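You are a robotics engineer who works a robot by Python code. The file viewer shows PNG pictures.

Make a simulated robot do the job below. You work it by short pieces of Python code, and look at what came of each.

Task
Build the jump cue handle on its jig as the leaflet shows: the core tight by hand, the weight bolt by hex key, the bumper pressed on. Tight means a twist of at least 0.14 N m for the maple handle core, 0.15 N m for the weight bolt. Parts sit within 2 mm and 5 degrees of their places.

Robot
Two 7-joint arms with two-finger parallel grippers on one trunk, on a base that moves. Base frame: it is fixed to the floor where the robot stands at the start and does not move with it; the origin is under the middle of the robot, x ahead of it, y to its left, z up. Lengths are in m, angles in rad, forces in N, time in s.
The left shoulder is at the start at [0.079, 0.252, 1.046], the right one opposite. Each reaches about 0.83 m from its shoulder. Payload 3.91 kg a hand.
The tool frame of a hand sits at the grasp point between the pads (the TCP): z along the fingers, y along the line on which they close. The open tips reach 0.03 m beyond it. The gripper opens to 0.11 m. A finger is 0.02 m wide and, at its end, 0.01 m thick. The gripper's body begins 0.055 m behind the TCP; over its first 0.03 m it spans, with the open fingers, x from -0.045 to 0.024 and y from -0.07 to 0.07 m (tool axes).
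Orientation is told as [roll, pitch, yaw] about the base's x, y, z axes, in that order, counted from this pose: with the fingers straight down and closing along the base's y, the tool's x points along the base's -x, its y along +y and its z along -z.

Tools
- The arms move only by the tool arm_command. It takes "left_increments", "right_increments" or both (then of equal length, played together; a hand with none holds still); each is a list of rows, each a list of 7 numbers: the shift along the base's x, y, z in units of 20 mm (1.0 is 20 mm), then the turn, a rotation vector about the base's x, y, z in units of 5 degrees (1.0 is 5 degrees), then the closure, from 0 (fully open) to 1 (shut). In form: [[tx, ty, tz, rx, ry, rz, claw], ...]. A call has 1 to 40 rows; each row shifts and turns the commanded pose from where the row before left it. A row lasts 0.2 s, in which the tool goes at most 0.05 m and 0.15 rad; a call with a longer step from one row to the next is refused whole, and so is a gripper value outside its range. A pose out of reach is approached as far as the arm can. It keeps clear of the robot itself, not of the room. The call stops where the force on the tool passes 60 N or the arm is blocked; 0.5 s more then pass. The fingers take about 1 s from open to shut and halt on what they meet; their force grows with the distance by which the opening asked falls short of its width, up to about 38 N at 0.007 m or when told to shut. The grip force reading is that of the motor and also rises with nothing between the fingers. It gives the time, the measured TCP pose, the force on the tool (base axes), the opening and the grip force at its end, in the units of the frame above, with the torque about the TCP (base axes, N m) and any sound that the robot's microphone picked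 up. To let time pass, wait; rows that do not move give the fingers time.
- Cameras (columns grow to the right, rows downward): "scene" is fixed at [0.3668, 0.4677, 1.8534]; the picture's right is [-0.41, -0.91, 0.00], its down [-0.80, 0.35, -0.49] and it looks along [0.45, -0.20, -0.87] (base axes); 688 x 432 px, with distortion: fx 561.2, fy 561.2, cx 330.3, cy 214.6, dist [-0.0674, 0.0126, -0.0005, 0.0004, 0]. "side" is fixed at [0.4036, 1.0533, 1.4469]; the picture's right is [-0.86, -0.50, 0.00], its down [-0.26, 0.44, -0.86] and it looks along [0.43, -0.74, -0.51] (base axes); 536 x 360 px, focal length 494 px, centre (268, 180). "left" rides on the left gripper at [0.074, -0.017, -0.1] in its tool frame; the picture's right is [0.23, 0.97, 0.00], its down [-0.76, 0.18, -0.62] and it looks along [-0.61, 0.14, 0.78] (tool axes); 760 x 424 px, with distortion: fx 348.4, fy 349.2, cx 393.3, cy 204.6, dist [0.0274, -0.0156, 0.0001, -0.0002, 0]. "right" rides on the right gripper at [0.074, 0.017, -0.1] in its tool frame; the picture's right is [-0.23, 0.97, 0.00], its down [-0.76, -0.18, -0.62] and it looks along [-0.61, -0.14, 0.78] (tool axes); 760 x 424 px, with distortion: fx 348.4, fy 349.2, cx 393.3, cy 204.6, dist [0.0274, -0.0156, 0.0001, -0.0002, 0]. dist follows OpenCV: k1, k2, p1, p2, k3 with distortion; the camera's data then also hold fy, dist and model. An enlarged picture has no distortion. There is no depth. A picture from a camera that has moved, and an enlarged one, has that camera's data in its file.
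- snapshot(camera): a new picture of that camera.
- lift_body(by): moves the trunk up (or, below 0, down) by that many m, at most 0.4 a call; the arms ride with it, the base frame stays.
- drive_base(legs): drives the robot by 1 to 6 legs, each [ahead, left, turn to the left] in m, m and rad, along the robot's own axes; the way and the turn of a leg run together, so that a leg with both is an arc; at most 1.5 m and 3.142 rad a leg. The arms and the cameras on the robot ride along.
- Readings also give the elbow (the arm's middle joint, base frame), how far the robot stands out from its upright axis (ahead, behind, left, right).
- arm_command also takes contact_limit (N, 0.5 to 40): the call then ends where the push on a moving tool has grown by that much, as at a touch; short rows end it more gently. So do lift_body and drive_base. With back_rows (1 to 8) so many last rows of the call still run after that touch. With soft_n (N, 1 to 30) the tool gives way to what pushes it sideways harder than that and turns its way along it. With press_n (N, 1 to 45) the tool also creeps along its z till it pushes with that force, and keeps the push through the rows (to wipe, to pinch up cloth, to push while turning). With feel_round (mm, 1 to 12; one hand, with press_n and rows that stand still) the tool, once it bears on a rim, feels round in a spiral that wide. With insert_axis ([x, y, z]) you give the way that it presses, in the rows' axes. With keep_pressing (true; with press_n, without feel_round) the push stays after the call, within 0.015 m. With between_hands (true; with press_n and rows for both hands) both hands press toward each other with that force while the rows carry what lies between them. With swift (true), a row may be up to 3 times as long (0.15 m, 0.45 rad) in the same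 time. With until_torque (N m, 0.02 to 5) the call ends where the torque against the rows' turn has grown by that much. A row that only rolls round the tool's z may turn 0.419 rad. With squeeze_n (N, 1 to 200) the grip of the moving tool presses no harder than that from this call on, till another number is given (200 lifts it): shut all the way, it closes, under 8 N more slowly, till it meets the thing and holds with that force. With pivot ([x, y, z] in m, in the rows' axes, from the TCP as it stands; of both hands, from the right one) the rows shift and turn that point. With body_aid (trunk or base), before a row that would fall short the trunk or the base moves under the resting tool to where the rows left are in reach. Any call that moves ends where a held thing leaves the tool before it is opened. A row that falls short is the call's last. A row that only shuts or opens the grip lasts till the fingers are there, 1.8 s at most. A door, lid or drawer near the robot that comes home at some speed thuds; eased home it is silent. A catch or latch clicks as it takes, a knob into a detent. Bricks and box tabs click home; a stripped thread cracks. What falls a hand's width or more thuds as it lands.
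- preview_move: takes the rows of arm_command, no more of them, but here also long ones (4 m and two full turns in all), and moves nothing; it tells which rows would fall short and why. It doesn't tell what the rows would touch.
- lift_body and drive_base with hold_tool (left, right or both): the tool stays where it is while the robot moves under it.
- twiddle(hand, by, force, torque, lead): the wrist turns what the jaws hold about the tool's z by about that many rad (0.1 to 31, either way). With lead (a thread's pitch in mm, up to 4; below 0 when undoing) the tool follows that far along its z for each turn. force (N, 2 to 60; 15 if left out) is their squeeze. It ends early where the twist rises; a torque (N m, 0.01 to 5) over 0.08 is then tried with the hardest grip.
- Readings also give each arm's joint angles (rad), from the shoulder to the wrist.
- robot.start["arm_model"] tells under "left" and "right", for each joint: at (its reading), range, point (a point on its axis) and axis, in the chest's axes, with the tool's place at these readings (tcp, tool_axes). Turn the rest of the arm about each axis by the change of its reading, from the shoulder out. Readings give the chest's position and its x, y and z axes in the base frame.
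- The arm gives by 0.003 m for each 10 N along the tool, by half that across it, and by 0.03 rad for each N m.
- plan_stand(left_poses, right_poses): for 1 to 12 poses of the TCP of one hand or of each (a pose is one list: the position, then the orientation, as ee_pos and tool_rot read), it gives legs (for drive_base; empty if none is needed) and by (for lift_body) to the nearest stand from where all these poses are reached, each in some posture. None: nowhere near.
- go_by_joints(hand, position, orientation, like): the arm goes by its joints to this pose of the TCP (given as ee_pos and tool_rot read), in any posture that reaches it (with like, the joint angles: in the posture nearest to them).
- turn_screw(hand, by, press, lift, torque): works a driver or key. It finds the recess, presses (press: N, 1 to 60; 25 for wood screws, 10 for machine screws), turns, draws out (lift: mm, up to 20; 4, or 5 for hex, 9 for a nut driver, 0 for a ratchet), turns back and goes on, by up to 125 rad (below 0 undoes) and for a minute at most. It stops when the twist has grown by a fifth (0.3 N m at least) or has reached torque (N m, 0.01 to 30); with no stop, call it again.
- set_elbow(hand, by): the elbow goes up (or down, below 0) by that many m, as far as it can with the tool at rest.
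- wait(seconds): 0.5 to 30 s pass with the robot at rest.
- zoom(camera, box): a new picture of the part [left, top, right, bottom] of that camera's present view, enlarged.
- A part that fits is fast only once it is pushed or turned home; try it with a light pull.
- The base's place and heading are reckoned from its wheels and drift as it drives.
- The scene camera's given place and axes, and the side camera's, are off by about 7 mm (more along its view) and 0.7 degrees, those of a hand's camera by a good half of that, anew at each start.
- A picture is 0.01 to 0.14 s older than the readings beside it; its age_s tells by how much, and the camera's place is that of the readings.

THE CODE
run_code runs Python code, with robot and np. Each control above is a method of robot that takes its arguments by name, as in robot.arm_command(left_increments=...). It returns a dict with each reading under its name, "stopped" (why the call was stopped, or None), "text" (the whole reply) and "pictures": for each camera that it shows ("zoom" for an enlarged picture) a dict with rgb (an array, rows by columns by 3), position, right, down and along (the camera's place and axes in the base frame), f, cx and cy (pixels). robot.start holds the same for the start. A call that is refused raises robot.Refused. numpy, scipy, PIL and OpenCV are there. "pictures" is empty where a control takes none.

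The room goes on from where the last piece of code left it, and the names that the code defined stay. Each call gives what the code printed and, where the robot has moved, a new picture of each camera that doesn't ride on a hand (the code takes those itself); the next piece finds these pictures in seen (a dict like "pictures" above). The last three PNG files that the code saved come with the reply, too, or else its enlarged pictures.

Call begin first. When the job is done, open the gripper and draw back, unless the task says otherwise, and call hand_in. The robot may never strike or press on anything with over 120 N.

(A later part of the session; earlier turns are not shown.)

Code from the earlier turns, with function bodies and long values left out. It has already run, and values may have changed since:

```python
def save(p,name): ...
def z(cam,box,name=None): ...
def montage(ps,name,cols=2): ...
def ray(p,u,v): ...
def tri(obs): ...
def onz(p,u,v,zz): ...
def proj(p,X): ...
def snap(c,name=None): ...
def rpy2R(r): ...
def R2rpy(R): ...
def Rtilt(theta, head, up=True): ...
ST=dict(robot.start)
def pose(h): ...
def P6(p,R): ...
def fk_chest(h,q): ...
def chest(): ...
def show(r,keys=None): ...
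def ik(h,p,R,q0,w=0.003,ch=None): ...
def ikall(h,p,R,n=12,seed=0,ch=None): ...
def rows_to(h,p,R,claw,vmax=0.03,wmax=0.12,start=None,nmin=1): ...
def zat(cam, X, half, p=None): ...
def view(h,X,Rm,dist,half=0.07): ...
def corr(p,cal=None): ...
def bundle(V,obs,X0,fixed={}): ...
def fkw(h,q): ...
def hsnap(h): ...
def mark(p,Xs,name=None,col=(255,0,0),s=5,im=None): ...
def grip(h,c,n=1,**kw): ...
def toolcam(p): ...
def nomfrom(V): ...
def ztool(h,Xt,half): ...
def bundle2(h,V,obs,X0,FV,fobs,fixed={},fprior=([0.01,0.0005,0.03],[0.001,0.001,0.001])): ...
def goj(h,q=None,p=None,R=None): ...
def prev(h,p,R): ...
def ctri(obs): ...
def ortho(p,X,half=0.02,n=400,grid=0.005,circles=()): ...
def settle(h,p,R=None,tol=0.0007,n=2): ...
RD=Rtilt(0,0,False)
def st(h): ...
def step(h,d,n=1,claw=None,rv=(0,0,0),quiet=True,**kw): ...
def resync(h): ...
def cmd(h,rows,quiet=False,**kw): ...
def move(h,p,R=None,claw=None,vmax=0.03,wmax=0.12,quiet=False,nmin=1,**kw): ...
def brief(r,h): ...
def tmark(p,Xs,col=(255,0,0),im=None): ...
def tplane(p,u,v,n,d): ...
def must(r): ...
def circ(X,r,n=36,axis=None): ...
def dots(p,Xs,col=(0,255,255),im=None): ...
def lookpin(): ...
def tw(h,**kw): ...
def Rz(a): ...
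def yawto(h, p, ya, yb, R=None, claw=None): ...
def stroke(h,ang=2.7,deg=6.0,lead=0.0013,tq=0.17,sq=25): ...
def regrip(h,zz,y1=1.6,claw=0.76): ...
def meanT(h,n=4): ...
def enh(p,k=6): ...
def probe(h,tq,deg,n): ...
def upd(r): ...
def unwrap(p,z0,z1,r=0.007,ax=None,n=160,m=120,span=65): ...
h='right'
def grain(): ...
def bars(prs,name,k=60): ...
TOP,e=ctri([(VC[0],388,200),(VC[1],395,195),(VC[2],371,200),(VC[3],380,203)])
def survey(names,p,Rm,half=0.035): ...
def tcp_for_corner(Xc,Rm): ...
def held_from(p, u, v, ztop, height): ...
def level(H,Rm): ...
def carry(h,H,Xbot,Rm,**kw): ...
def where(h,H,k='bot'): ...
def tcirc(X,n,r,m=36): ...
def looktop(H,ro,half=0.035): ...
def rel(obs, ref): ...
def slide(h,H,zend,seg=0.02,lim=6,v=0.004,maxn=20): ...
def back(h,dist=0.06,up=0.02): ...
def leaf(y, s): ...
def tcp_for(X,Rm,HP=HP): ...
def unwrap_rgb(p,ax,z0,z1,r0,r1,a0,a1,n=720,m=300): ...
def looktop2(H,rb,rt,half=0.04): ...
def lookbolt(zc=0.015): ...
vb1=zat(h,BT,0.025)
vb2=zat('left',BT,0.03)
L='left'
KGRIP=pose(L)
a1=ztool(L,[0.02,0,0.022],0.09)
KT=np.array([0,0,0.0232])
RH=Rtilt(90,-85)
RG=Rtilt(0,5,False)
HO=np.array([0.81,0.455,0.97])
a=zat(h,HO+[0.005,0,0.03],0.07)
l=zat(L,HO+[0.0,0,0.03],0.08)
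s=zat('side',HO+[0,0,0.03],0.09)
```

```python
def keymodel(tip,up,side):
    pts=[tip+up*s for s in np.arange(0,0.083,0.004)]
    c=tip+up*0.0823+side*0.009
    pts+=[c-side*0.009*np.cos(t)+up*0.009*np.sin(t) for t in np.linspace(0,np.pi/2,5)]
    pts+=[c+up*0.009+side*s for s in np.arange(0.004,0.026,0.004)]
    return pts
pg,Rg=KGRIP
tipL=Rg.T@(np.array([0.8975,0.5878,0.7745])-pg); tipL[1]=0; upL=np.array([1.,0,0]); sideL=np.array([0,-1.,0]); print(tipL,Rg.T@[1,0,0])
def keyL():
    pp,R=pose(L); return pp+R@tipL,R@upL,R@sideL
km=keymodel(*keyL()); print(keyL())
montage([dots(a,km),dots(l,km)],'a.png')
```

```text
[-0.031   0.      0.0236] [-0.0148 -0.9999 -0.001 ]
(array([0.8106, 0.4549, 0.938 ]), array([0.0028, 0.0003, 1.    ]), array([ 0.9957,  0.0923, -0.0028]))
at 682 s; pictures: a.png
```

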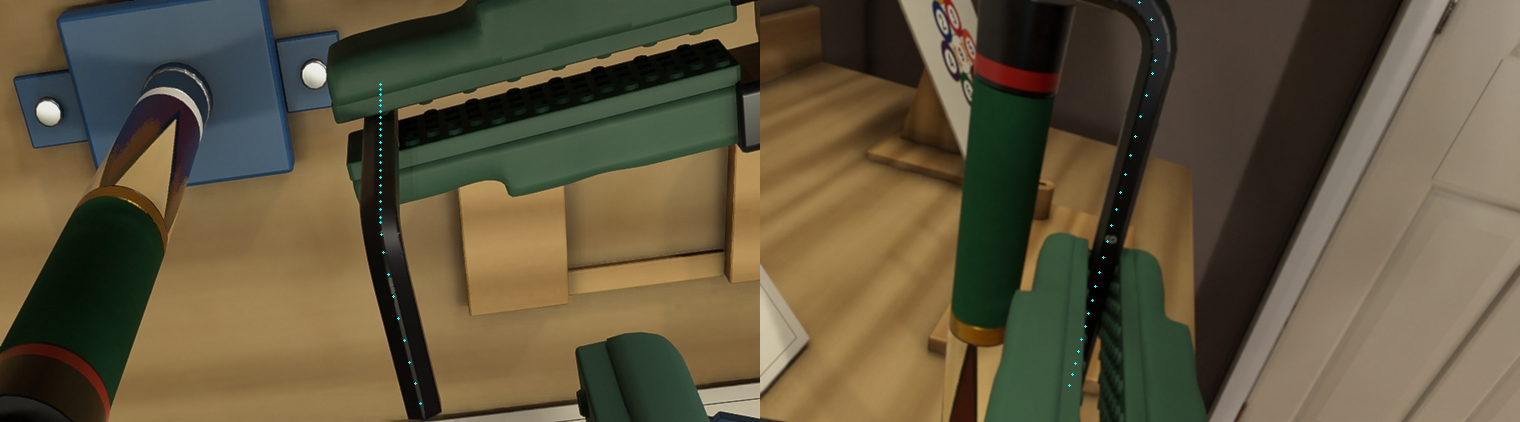

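```python
tip,up,side=keyL(); RG=Rtilt(0,np.degrees(np.arctan2(side[1],side[0])),False)
G_=tip+up*0.078
must(move(h,G_+[0,0,0.06],RG,claw=0.75,quiet=True,vmax=0.015))
must(move(h,G_,RG,vmax=0.005,contact_limit=4)); upd(robot.wait(seconds=0.5)); st(h); st(L)
a=ztool(h,[0,0,0.015],0.05); l=zat(L,G_-[0,0,0.025],0.05); s=zat('side',G_-[0,0,0.01],0.05)
pp,R=pose(h); ax=[pp+R@[0,0,zz] for zz in np.arange(-0.012,0.05,0.004)]
montage([dots(toolcam(a),[[0,0,zz] for zz in np.arange(-0.012,0.05,0.004)]),dots(l,ax+[pp+R@[sx*0.0098,0.0143,0.0297] for sx in(-1,1)]),s['rgb']],'a.png')
```

```text
right t 686.0 stop None pos [ 811.3  453.5 1017.1] rpy [0.003 0.002 0.096] F [0.2, 0.9, -0.6] T [0.0, 0.0, -0.02] w 0.0274 ff 0.1
686.5 [ 811.2  453.6 1017.2] [0.003, 0.002, 0.096] [2.108, -0.127, -1.705, 1.168, 1.772, -1.489, 1.182] [0.3536, 0.3477, 1.1887]
686.5 [808.5 478.5 969. ] [1.593, 1.567, -3.027] [0.976, 0.801, -0.819, 1.67, -0.621, 0.866, -1.566] [0.3536, 0.3477, 1.1887]
at 687 s; pictures: scene, side, a.png
```

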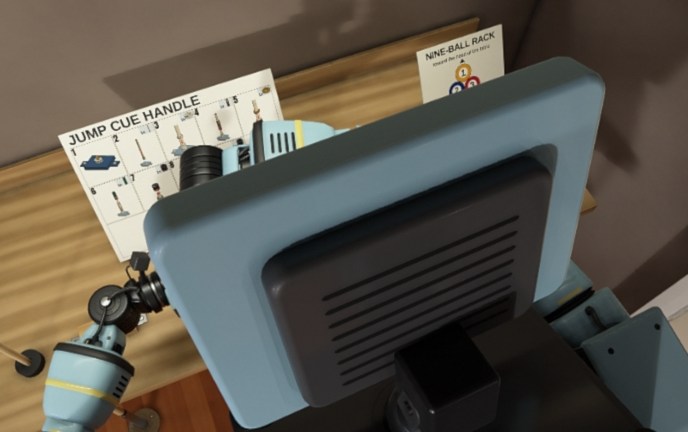

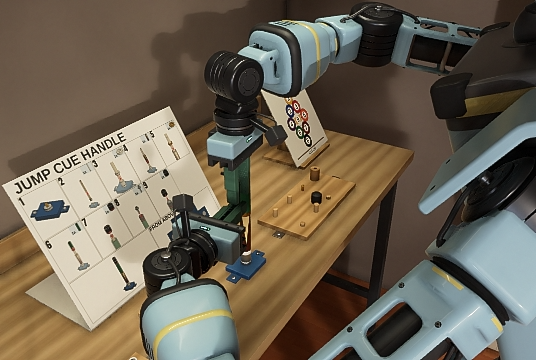

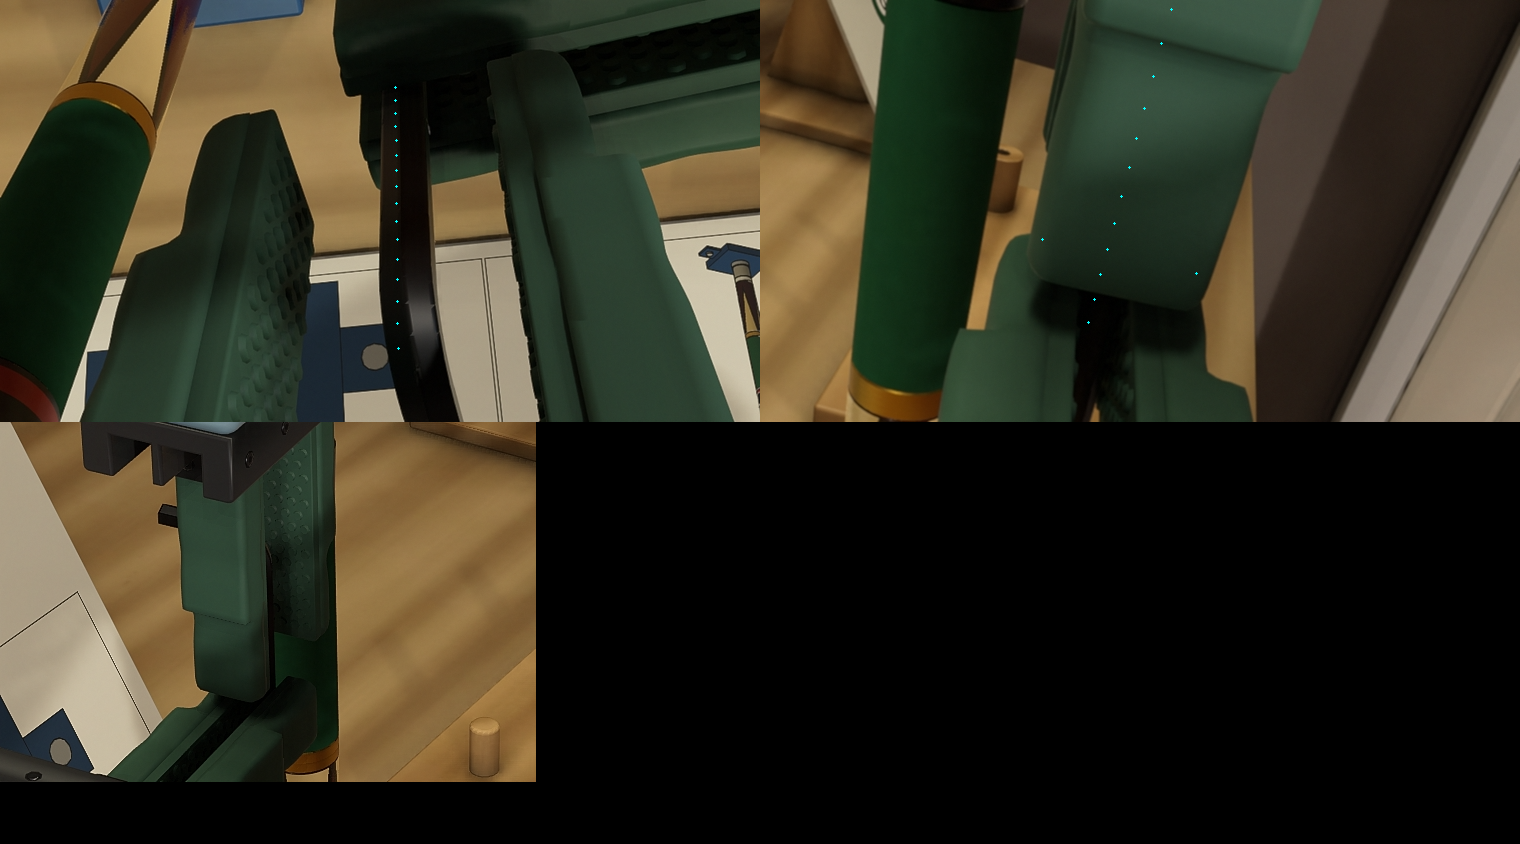

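```python
step(h,[-0.0002,0.0011,0],2,claw=0.86); st(h)
grip(h,1.0,2,squeeze_n=200); upd(robot.wait(seconds=0.5)); brief(ST,h); brief(ST,L)
assert 0.003<ST['right_width']<0.008
grip(L,0.75,1)
must(move(L,pose(L)[0]-RH[:,2]*0.05,RH,vmax=0.012,quiet=True)); upd(robot.wait(seconds=0.5)); brief(ST,h)
pp,R=pose(h)
a=ztool(h,[0,0,0.06],0.04); l=zat(L,pp+R@[0,0,0.055],0.06); s=zat('side',pp+R@[0,0,0.04],0.05)
axs=[[0,0,zz] for zz in np.arange(0.034,0.0791,0.005)]
montage([dots(toolcam(a),axs),dots(l,[pp+R@x for x in axs]),s['rgb']],'a.png')
```

```text
687.4 [ 811.3  456.3 1017.5] [0.003, 0.002, 0.098] [2.108, -0.131, -1.703, 1.164, 1.772, -1.489, 1.183] [0.3536, 0.3477, 1.1887]
right t 688.2 stop None pos [ 811.3  456.4 1017.5] rpy [0.003 0.002 0.096] F [-0.03, 0.0, 0.11] T [0.03, 0.03, 0.0] w 0.0054 ff 38.6
right t 688.7 stop None pos [ 811.3  456.4 1017.5] rpy [0.003 0.002 0.096] F [0.07, -0.33, -0.02] T [0.02, 0.01, -0.01] w 0.0054 ff 37.8
left t 688.7 stop None pos [808.5 478.5 969. ] rpy [ 1.92   1.567 -2.703] F [0.0, -0.34, -0.28] T [-0.02, 0.01, 0.06] w 0.0058 ff 23.2
left t 689.3 stop None pos [808.5 478.4 969.1] rpy [ 1.99   1.566 -2.632] F [-0.13, 0.23, 0.25] T [0.01, 0.03, 0.02] w 0.0279 ff 0.0
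right t 691.2 stop None pos [ 811.3  456.4 1017.5] rpy [0.003 0.002 0.098] F [0.16, 0.49, 0.18] T [-0.01, 0.03, -0.02] w 0.0054 ff 37.4
at 691 s; pictures: scene, side, a.png
```

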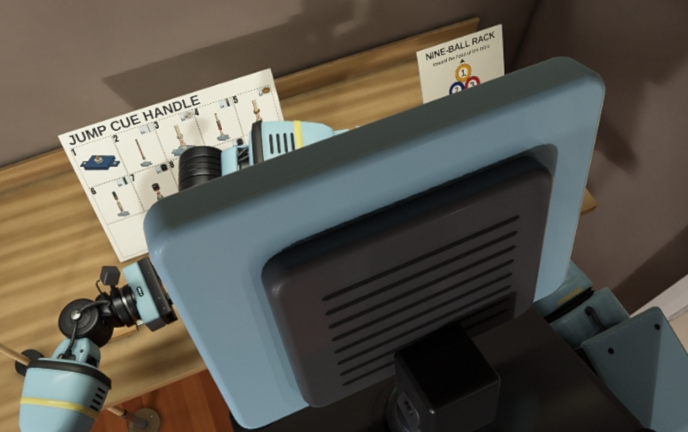

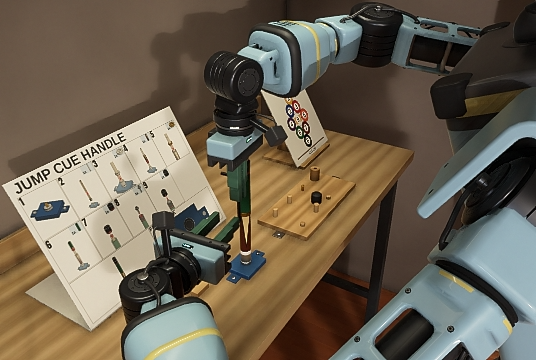

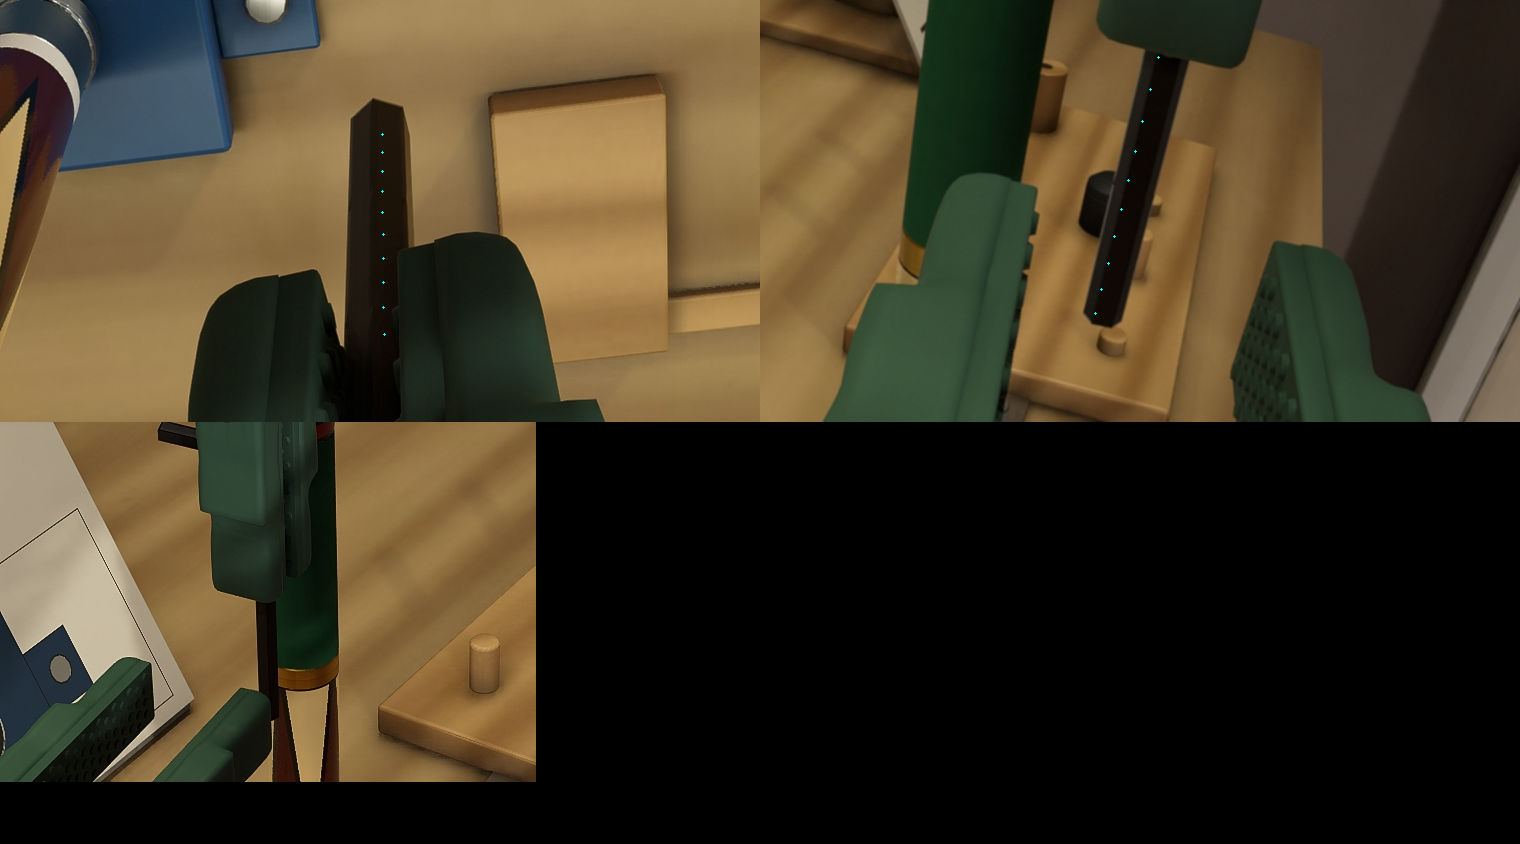

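```python
TIP=np.array([0.0003,0,0.079])
BT,e=ctri([(vb1,382,188),(vb2,364,175)]); print(BT,e)
must(move(h,[0.811,0.455,1.135],RG,vmax=0.015,quiet=True))
RKY=Rtilt(0,-60)
must(move(h,[BT[0],BT[1],1.135],RG,vmax=0.012,quiet=True))
yawto(h,[TOP[0],TOP[1],1.135],np.radians(5),np.radians(120))
LOBS2=([0.815,0.485,1.0],Rtilt(100,-72))
must(move(L,[0.805,0.52,1.0],LOBS2[1],claw=0.0,quiet=True,vmax=0.015)); must(move(L,*LOBS2,quiet=True,vmax=0.015))
upd(robot.wait(seconds=0.5)); st(h)
v=zat(h,BT,0.025)
im1=ortho(vb1,BT,0.008,400); im2=ortho(v,BT,0.008,400)
montage([v['rgb'],im1,im2],'a.png',3)
```

```text
[0.8495 0.3796 1.0303] [0.59, 0.59]
702.1 [ 848.3  381.9 1134.1] [-0.002, -0.003, 2.093] [2.231, 0.023, -1.501, 1.131, 1.78, -1.745, -0.955] [0.3542, 0.3477, 1.184]
at 702 s; pictures: scene, side
```

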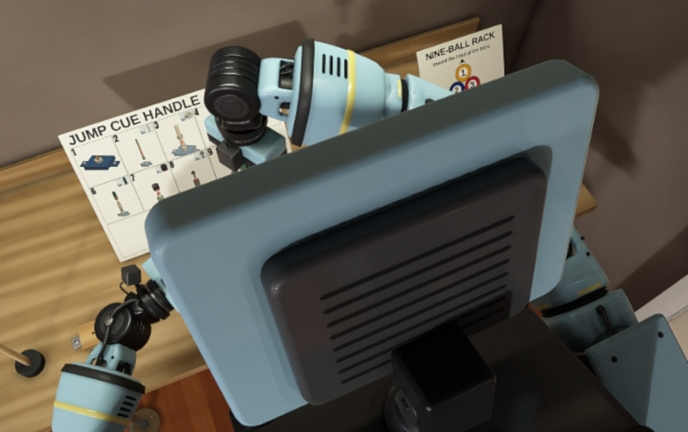

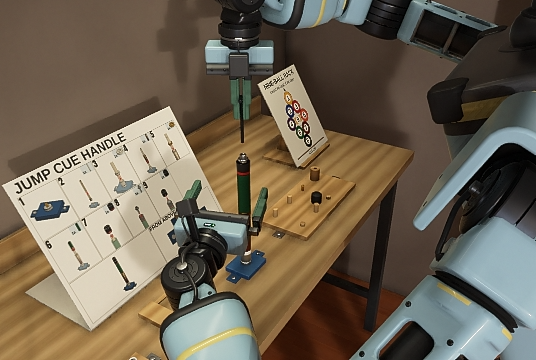

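```python
g=lambda im: (255*(np.asarray(im)/255.)**0.55).astype('uint8')
montage([g(ortho(vb1,BT,0.007,500)),g(ortho(v,BT,0.007,500))],'b.png',2); save(v,'c.png')
```

```text
at 702 s; pictures: b.png, c.png
```

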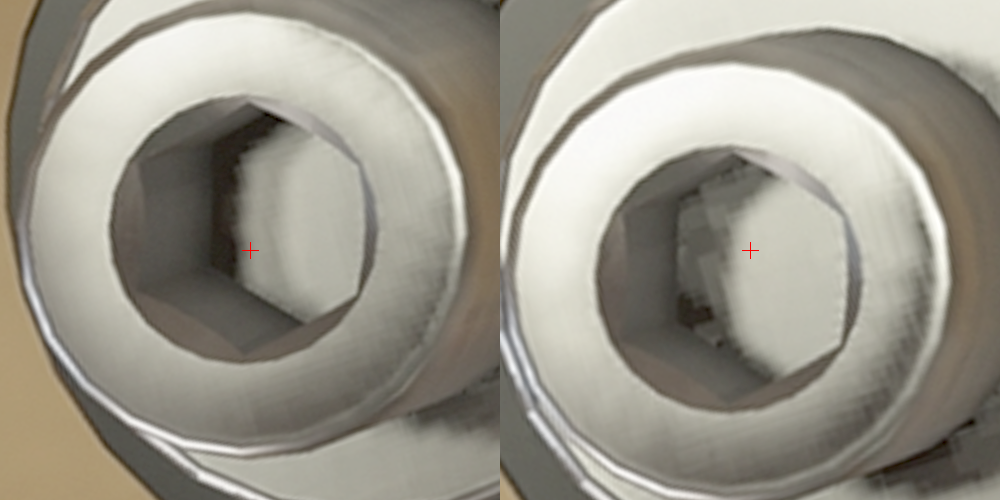

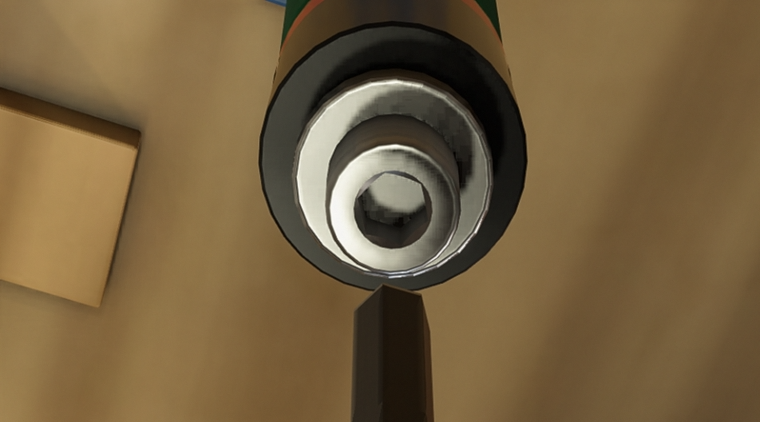

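```python
r=upd(robot.set_elbow(hand='right',by=0.06)); st(h)
RKY=Rz(np.radians(119))@RD
must(move(h,[0.8492,0.3800,BT[2]+0.079+0.005],RKY,vmax=0.005,quiet=True)); upd(robot.wait(seconds=0.5)); st(h)
def lookkey(dz=0.0):
    a=zat(h,BT+[0,0,dz],0.025); l=zat(L,BT+[0,0,dz],0.03); s=zat('side',BT,0.04)
    montage([a,l,s],'a.png'); return a,l,s
a,l,s=lookkey()
```

```text
703.3 [ 848.6  381.9 1134.2] [-0.002, -0.003, 2.093] [2.456, -0.003, -1.874, 1.131, 2.138, -1.525, -1.045] [0.3559, 0.3492, 1.1812]
705.2 [ 849.6  381.1 1115.1] [0.0, -0.004, 2.076] [2.449, 0.003, -1.913, 1.168, 2.143, -1.475, -1.021] [0.3566, 0.3483, 1.1802]
at 705 s; pictures: scene, side, a.png
```

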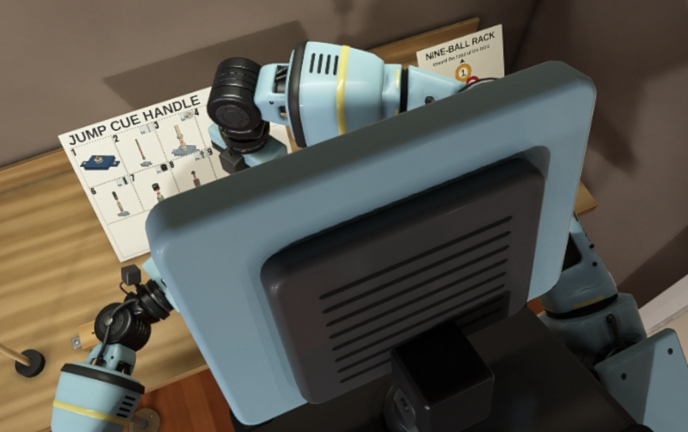

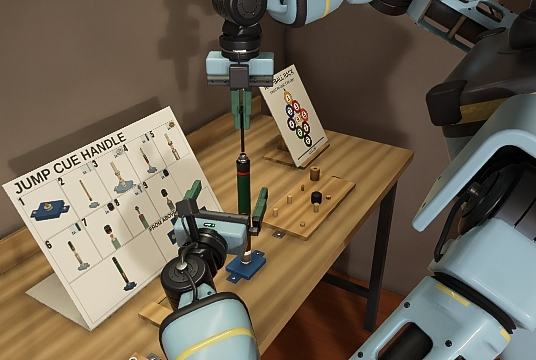

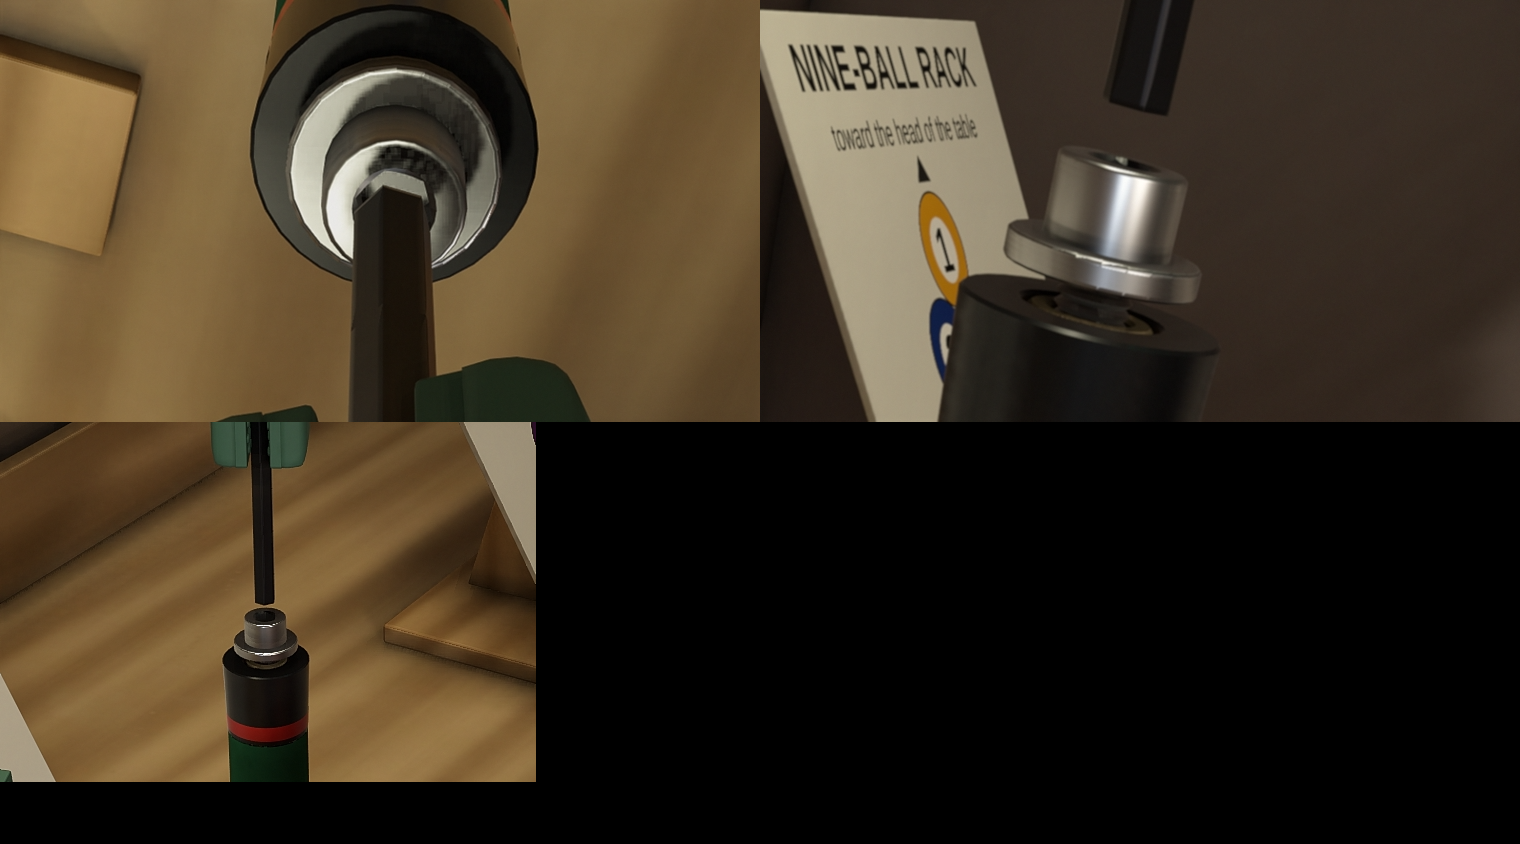

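```python
d,e=rel([(a,(394,208),(392,226),0.0),(l,(362,164),(377,104),0.0)],BT); print(d*1000,e)
KA=pose(h)[0]-d; print('aligned tcp',KA)
step(h,[-d[0],-d[1],-0.001],2)
LB=[int(x) for x in (proj(hsnap(L),BT)[0]-63,proj(hsnap(L),BT)[1]-28,proj(hsnap(L),BT)[0]+64,proj(hsnap(L),BT)[1]+43)]; print(LB)
l0=z(L,LB)
def ts(**kw):
    r=upd(robot.turn_screw(hand=h,**kw)); resync(h); brief(r,h); print(ST[h+'_joint angles']); return r
r=ts(by=6.3,press=8,lift=5,torque=0.2)
l1=z(L,LB); a=zat(h,BT,0.025); s=zat('side',BT+[0,0,0.02],0.06)
montage([l0,l1,a,s],'a.png')
```

```text
[ 0.1933 -0.655   5.556 ] [ 0.19  0.01 -0.19 -0.04]
aligned tcp [0.8494 0.3818 1.1095]
[333, 38, 460, 109]
right t 770.1 stop None pos [ 849.2  379.8 1106.9] rpy [ 0.    -0.016 -0.89 ] F [0.1, 0.2, -0.5] T [-0.02, 0.01, 0.04] w 0.0054 ff 37.5
   >> turned: 6.266
[2.094, 0.026, -1.382, 1.178, 1.606, -1.805, 2.059]
at 770 s; pictures: scene, side, a.png
```

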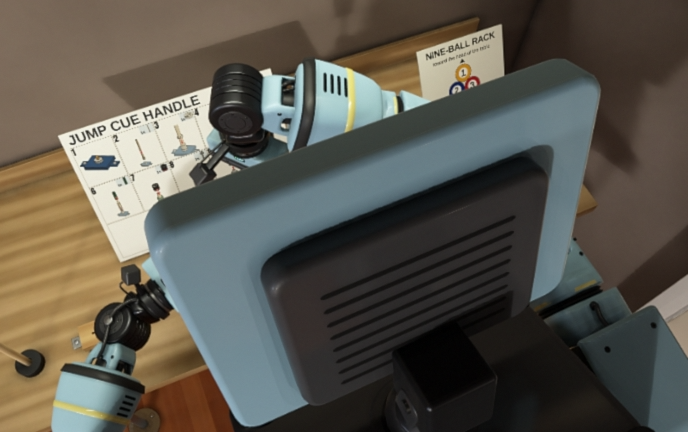

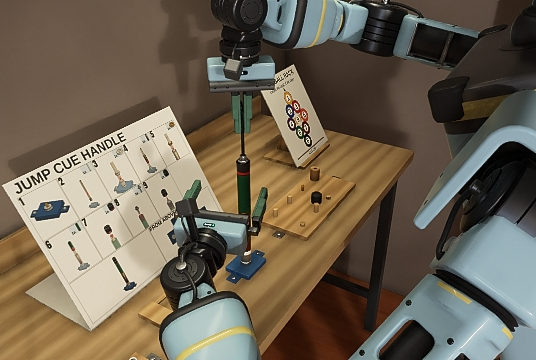

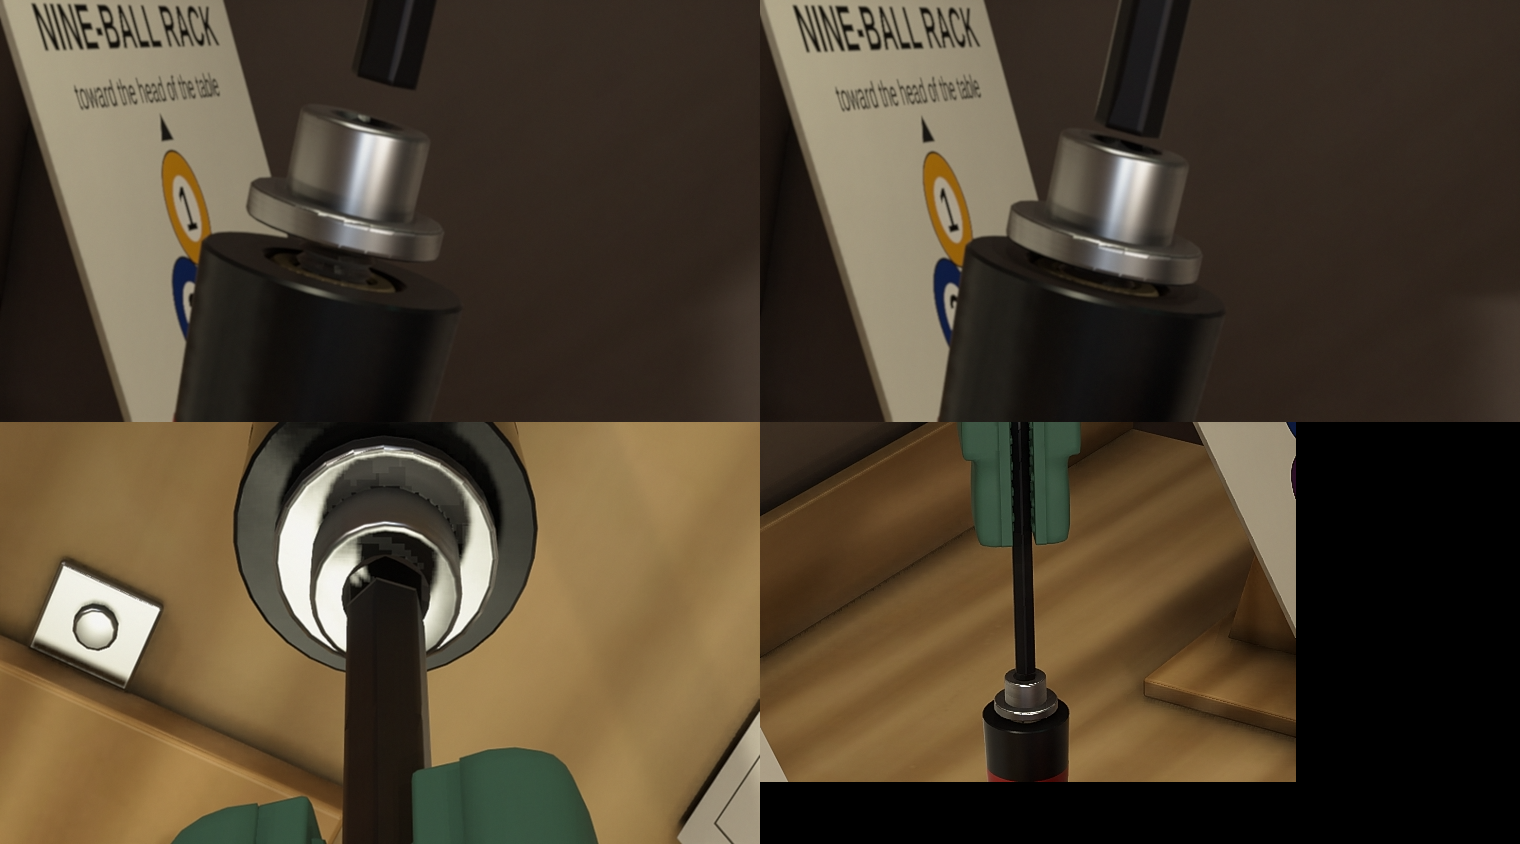

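```python
def rewind(zhead,back=np.pi):
    y=ST['right_tool_rot'][2]
    P=[0.8493,0.3806,zhead+0.079+0.007]
    must(move(h,P,Rz(y)@RD,vmax=0.004,quiet=True,nmin=2))
    yawto(h,P,y,y+back)
    upd(robot.set_elbow(hand='right',by=0.08))
    must(move(h,[0.8493,0.3806,zhead+0.079+0.005],Rz(y+back)@RD,vmax=0.004,quiet=True)); upd(robot.wait(seconds=0.5)); st(h)
rewind(1.0283)
a,l,s=lookkey(-0.002)
```

```text
779.5 [ 848.6  380.1 1112.8] [0.005, 0.003, 2.251] [2.402, 0.002, -1.876, 1.159, 2.093, -1.497, -1.183] [0.355, 0.3492, 1.1864]
at 780 s; pictures: scene, side, a.png
```

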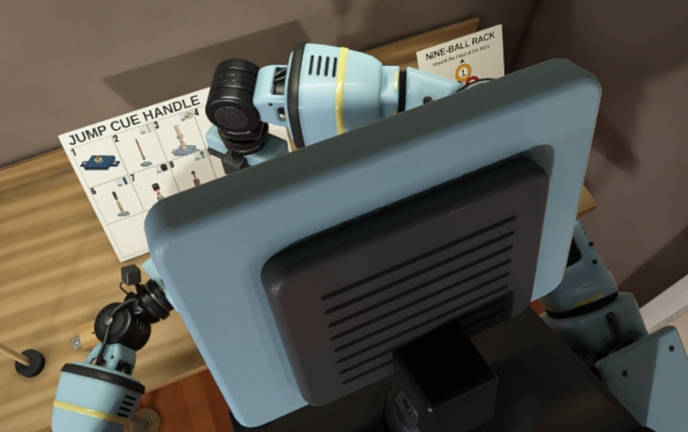

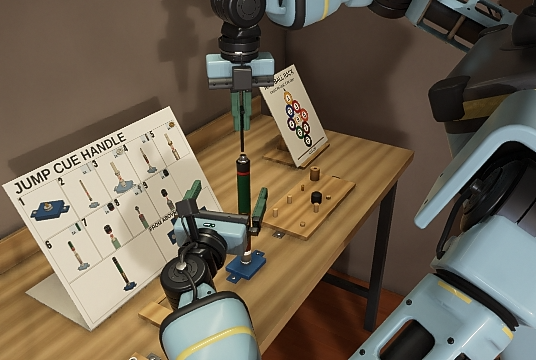

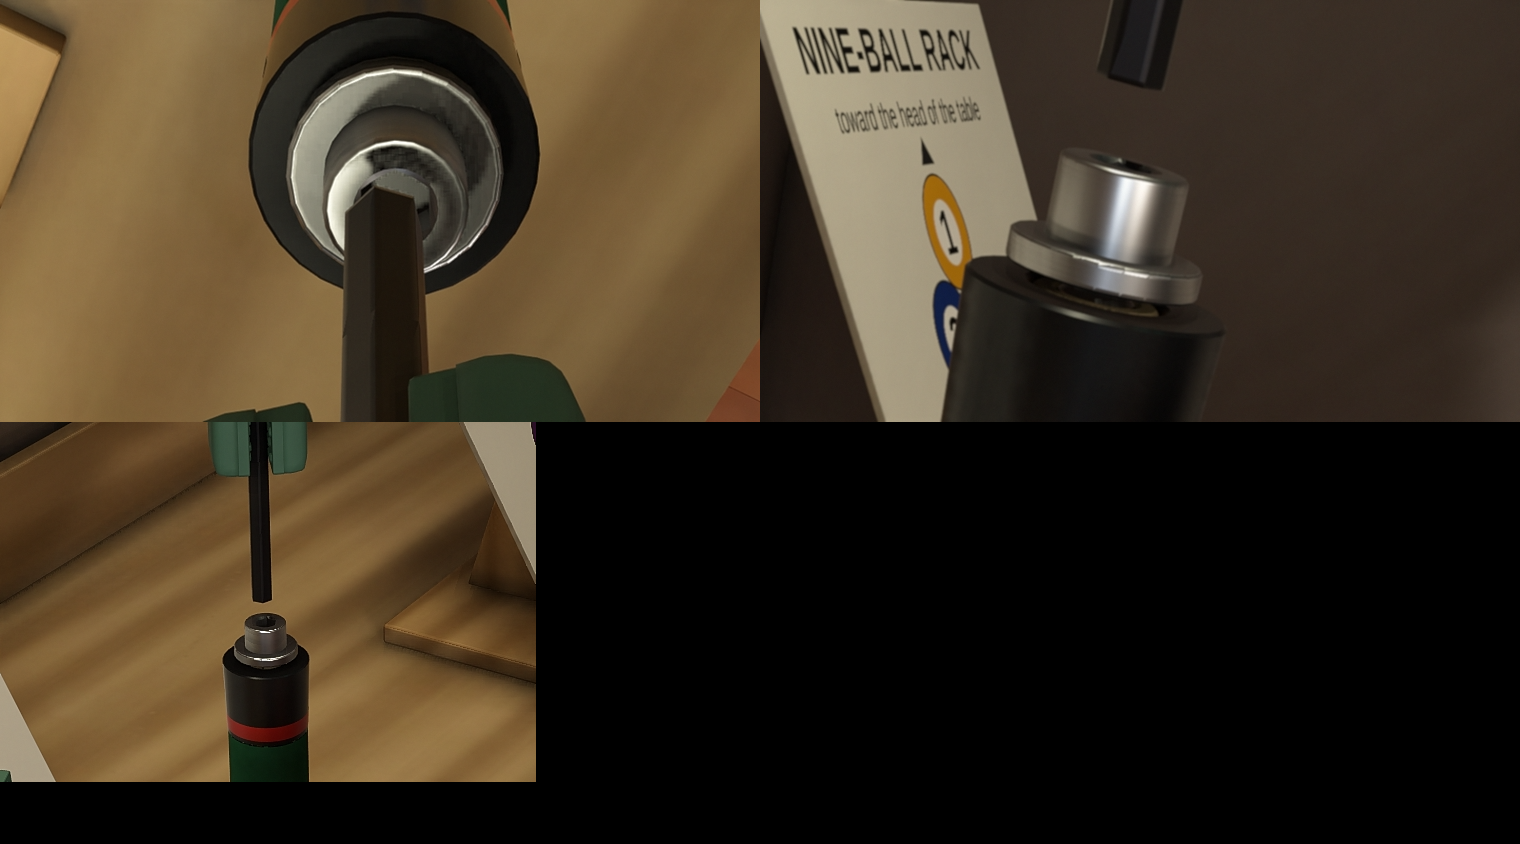

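```python
HT=np.array([BT[0],BT[1],1.0283])
d,e=rel([(a,(397,208),(384,224),0.0),(l,(365,165),(371,78),0.0)],HT); print(d*1000,e)
step(h,[-d[0],-d[1],-(d[2]-0.005)],2)
r=ts(by=18,press=8,lift=5,torque=0.2)
l2=z(L,LB); a=zat(h,HT,0.025); s=zat('side',BT+[0,0,0.02],0.06)
montage([l1,l2,a,s],'a.png')
```

```text
[ 1.6899 -1.0379  7.7012] [ 0.11  0.02 -0.12 -0.02]
right t 823.0 stop the twist has grown pos [ 848.5  382.  1098.1] rpy [-0.004 -0.03  -0.704] F [0.2, 0.2, -1.2] T [-0.01, 0.0, 0.03] w 0.0054 ff 37.9
   >> turned: 9.425
   >> stopped: the twist has grown
[2.103, 0.026, -1.412, 1.192, 1.611, -1.784, 1.881]
at 823 s; pictures: scene, side, a.png
```

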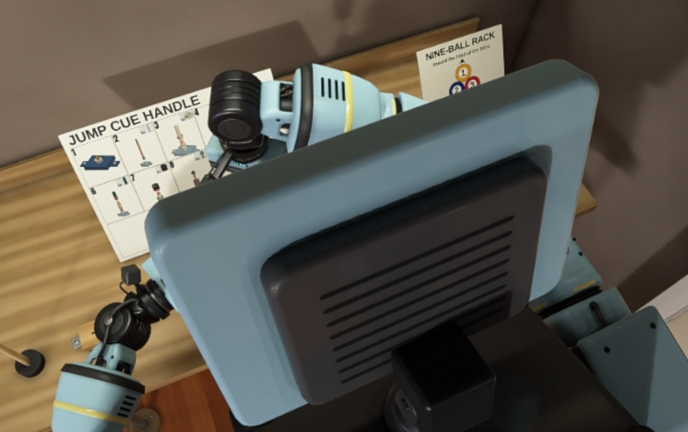

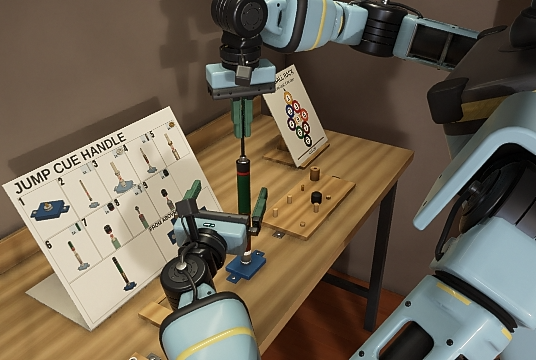

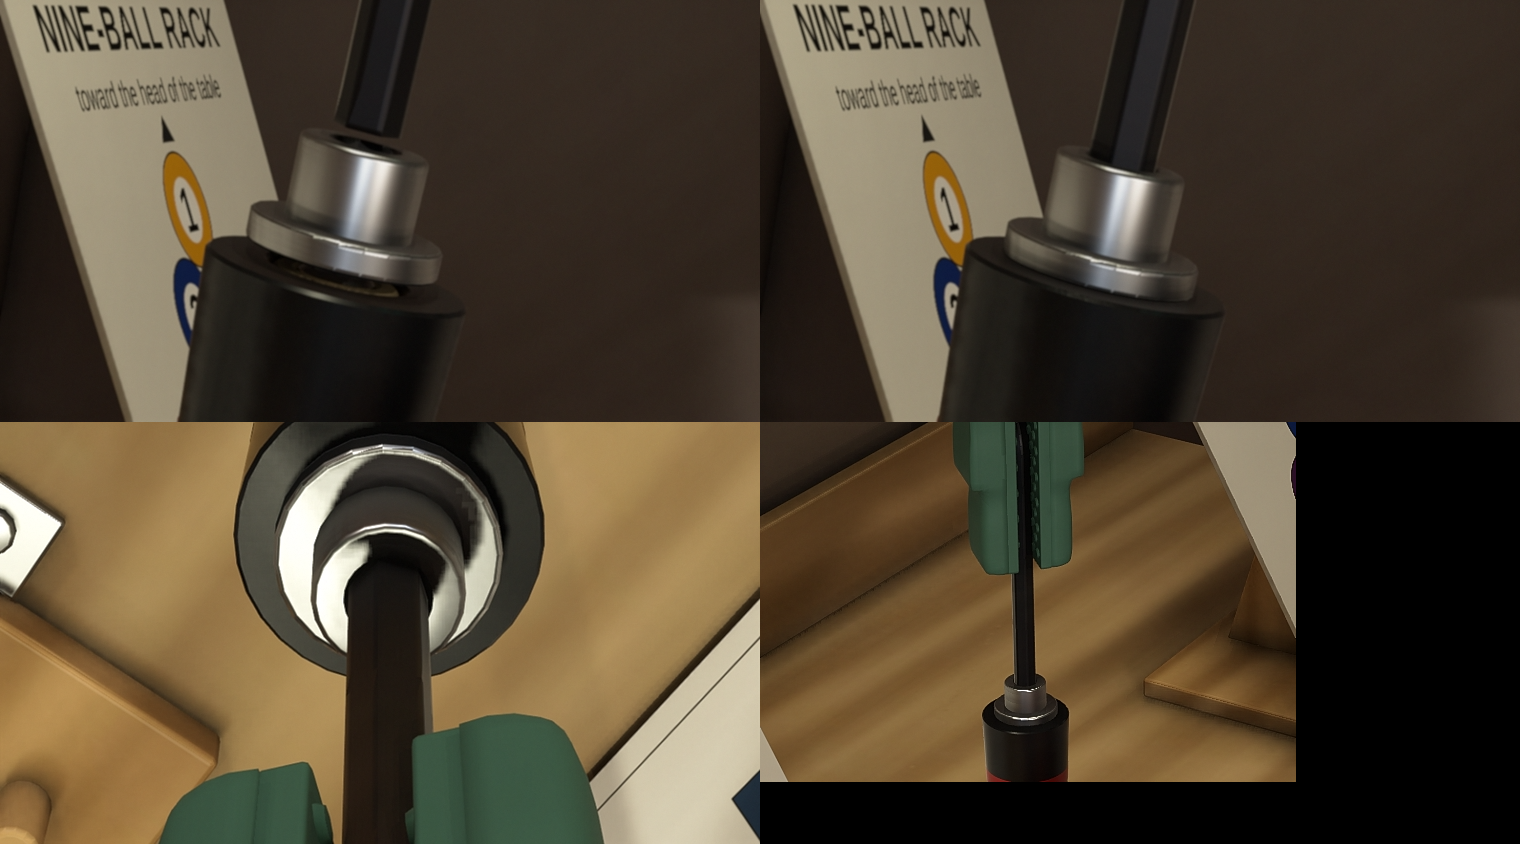

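```python
print(meanT(h,2))
r=step(h,[0,0,-0.005],8,quiet=False,contact_limit=3)
pp,R=pose(h); piv=[float(x) for x in R@[0,0,0.0745]]; print(pp+piv)
for i in range(12):
    r=step(h,[0,0,0],1,rv=(0,0,-np.radians(1.5)),pivot=piv)
    F,T=meanT(h,3); print(i,(pose(h)[0]*1000).round(1),ST['right_tool_rot'],F,T,ST['right_width'])
    if T[2]>0.2: break
l3=z(L,LB); a=zat(h,HT,0.025); montage([l3,a],'a.png')
```

```text
(array([ 0.18, -0.2 , -0.25]), array([-0.005, -0.025,  0.02 ]))
right t 825.6 stop stopped in row 5 (right hand): the force on the tool changed by as much as was asked; the commanded pose now lies on the row's line, as far along as the tool got pos [ 848.5  380.7 1099.1] rpy [-0.002 -0.03  -0.701] F [0.1, -0.5, 0.1] T [-0.04, 0.01, 0.01] w 0.0054 ff 37.9
   >> stopped in row 5 (right hand): the force on the tool changed by as much as was asked; the commanded pose now lies on the row's line, as far along as the tool got
[0.8501 0.3791 1.0246]
0 [ 848.5  380.8 1099.1] [-0.005, -0.032, -0.726] [0.2967 0.01   0.0533] [ 0.0067 -0.01    0.01  ] 0.0054
1 [ 848.8  381.  1099.1] [-0.007, -0.029, -0.757] [ 0.0267 -0.5567  0.17  ] [0.0133 0.01   0.0733] 0.0054
2 [ 848.8  380.9 1099.1] [-0.008, -0.028, -0.78] [ 0.1333 -0.44   -0.08  ] [0.0267 0.01   0.09  ] 0.0054
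3 [ 849.7  382.1 1096.9] [-0.009, -0.029, -0.804] [-0.4667 -2.19   -0.0233] [-0.08    0.06    0.0967] 0.0054
4 [ 849.6  381.8 1096.9] [-0.01, -0.029, -0.836] [-0.36   -2.3733 -0.1833] [-0.09    0.05    0.1133] 0.0054
5 [ 849.8  382.  1096.9] [-0.011, -0.029, -0.858] [-1.02   -2.25    0.1167] [-0.08    0.0633  0.09  ] 0.0054
6 [ 850.1  382.2 1097. ] [-0.016, -0.031, -0.882] [-1.0067 -2.3833 -2.0667] [-0.08    0.0567  0.0833] 0.0054
7 [ 849.7  382.3 1097. ] [-0.014, -0.035, -0.914] [-0.7967 -2.39    0.2367] [-0.08    0.0667  0.0933] 0.0054
8 [ 849.5  381.8 1097. ] [-0.006, -0.03, -0.94] [-0.2967 -1.32    0.1067] [-0.0433  0.0567  0.0633] 0.0054
9 [ 849.7  382.  1097. ] [-0.011, -0.033, -0.963] [-0.67 -2.28  0.11] [-0.0633  0.06    0.1   ] 0.0054
10 [ 849.9  382.3 1097. ] [-0.011, -0.033, -0.993] [-1.4033 -3.4433 -0.2233] [-0.1733  0.0967  0.11  ] 0.0054
11 [ 849.8  382.2 1097. ] [-0.011, -0.03, -1.016] [-1.1    -2.9167  0.0767] [-0.1967  0.07    0.1   ] 0.0054
at 849 s; pictures: scene, side, a.png
```

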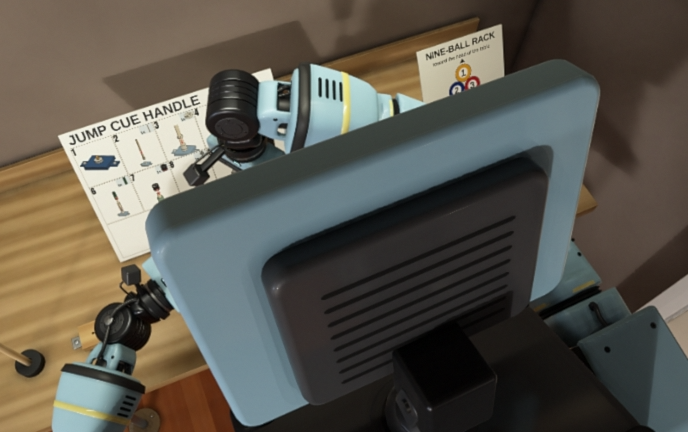

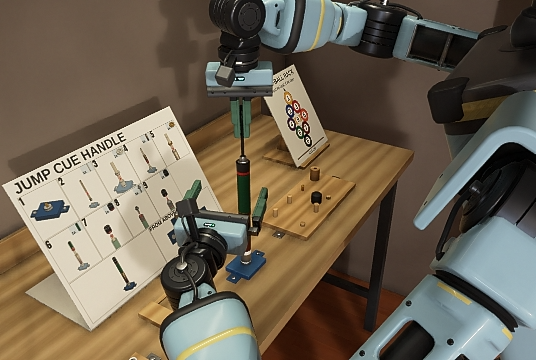

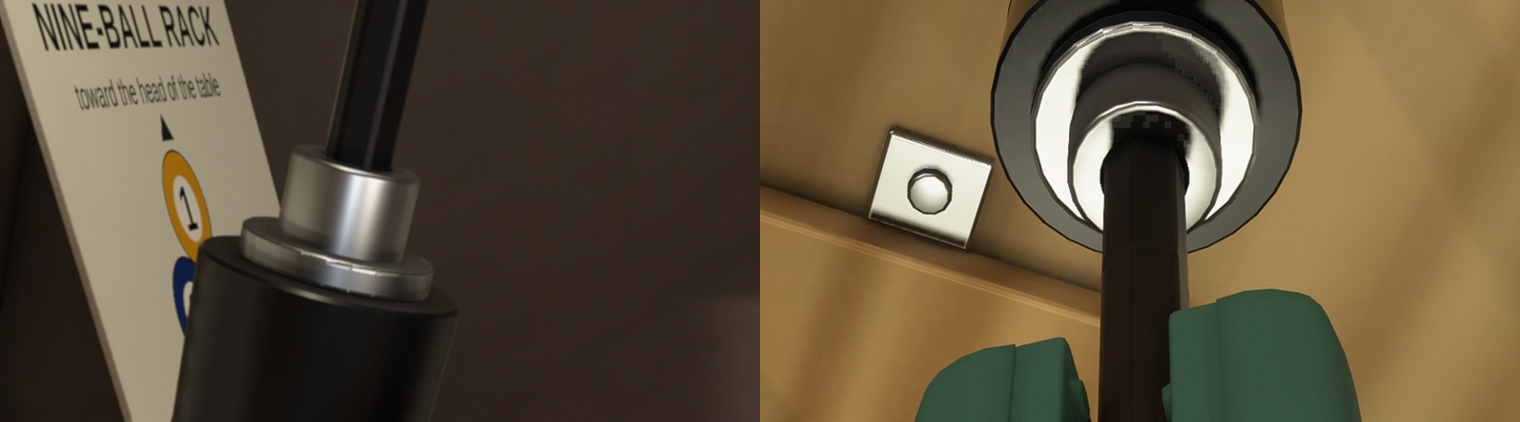

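```python
def snug(n,deg=3.0,goal=0.21):
    F=np.array(ST['right_mean force'])
    for i in range(n):
        pp,R=pose(h); piv=[float(x) for x in R@[0,0,0.0735]]
        lat=np.clip(F[:2]*0.00015,-0.0005,0.0005)
        r=step(h,[lat[0],lat[1],0],1,rv=(0,0,-np.radians(deg)),pivot=piv); T0=r['right_ft_torque'][2]
        F,T=meanT(h,2); print(i,(pose(h)[0]*1000).round(1),ST['right_tool_rot'],F,T,T0,ST['right_width'],ST['right_joint angles'][6])
        if T[2]>goal or ST['right_joint angles'][6]>2.85: break
snug(12)
l3=z(L,LB); a=zat(h,HT,0.025); montage([l3,a],'a.png')
```

```text
0 [ 850.1  382.3 1096.9] [-0.013, -0.034, -1.064] [-2.685 -2.285  2.185] [-0.135  0.13   0.12 ] 0.22 0.0054 2.227
1 [ 850.2  382.2 1096.9] [-0.015, -0.033, -1.122] [-2.27  -1.995  2.36 ] [-0.125  0.105  0.095] 0.23 0.0054 2.283
2 [ 849.8  381.6 1096.9] [-0.011, -0.027, -1.173] [-0.73  -1.535  2.775] [-0.02  0.04  0.11] 0.26 0.0054 2.339
3 [ 849.2  380.8 1097.7] [-0.003, -0.03, -1.226] [-0.23  -0.66  -0.015] [0.025 0.005 0.14 ] 0.24 0.0055 2.4
4 [ 849.5  381.  1097.7] [-0.005, -0.031, -1.28] [-0.255 -0.965 -0.155] [0.045 0.015 0.11 ] 0.19 0.0055 2.449
5 [ 849.   381.  1097.9] [-0.009, -0.029, -1.329] [-1.765  0.12  -0.59 ] [0.095 0.09  0.1  ] 0.14 0.0055 2.492
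6 [ 848.5  381.  1097.9] [-0.004, -0.03, -1.383] [-1.385  0.235 -0.26 ] [0.075 0.085 0.13 ] 0.23 0.0055 2.552
7 [ 849.2  380.6 1097.9] [-0.011, -0.025, -1.44] [-1.375  0.635 -3.38 ] [0.12  0.1   0.135] 0.21 0.0055 2.601
8 [ 848.8  380.7 1097.9] [-0.007, -0.028, -1.492] [-0.22  -0.205 -0.13 ] [0.035 0.03  0.145] 0.26 0.0055 2.656
9 [ 849.7  380.3 1096.5] [-0.012, -0.026, -1.543] [-1.98   0.605 -0.2  ] [0.085 0.12  0.145] 0.31 0.0055 2.702
10 [ 849.2  380.5 1096.5] [-0.007, -0.028, -1.592] [-0.685  0.375  0.03 ] [0.065 0.11  0.135] 0.27 0.0055 2.756
11 [ 850.1  380.4 1097.9] [-0.008, -0.028, -1.65] [-0.37   0.2    0.165] [0.02  0.04  0.135] 0.29 0.0055 2.812
at 867 s; pictures: scene, side, a.png
```

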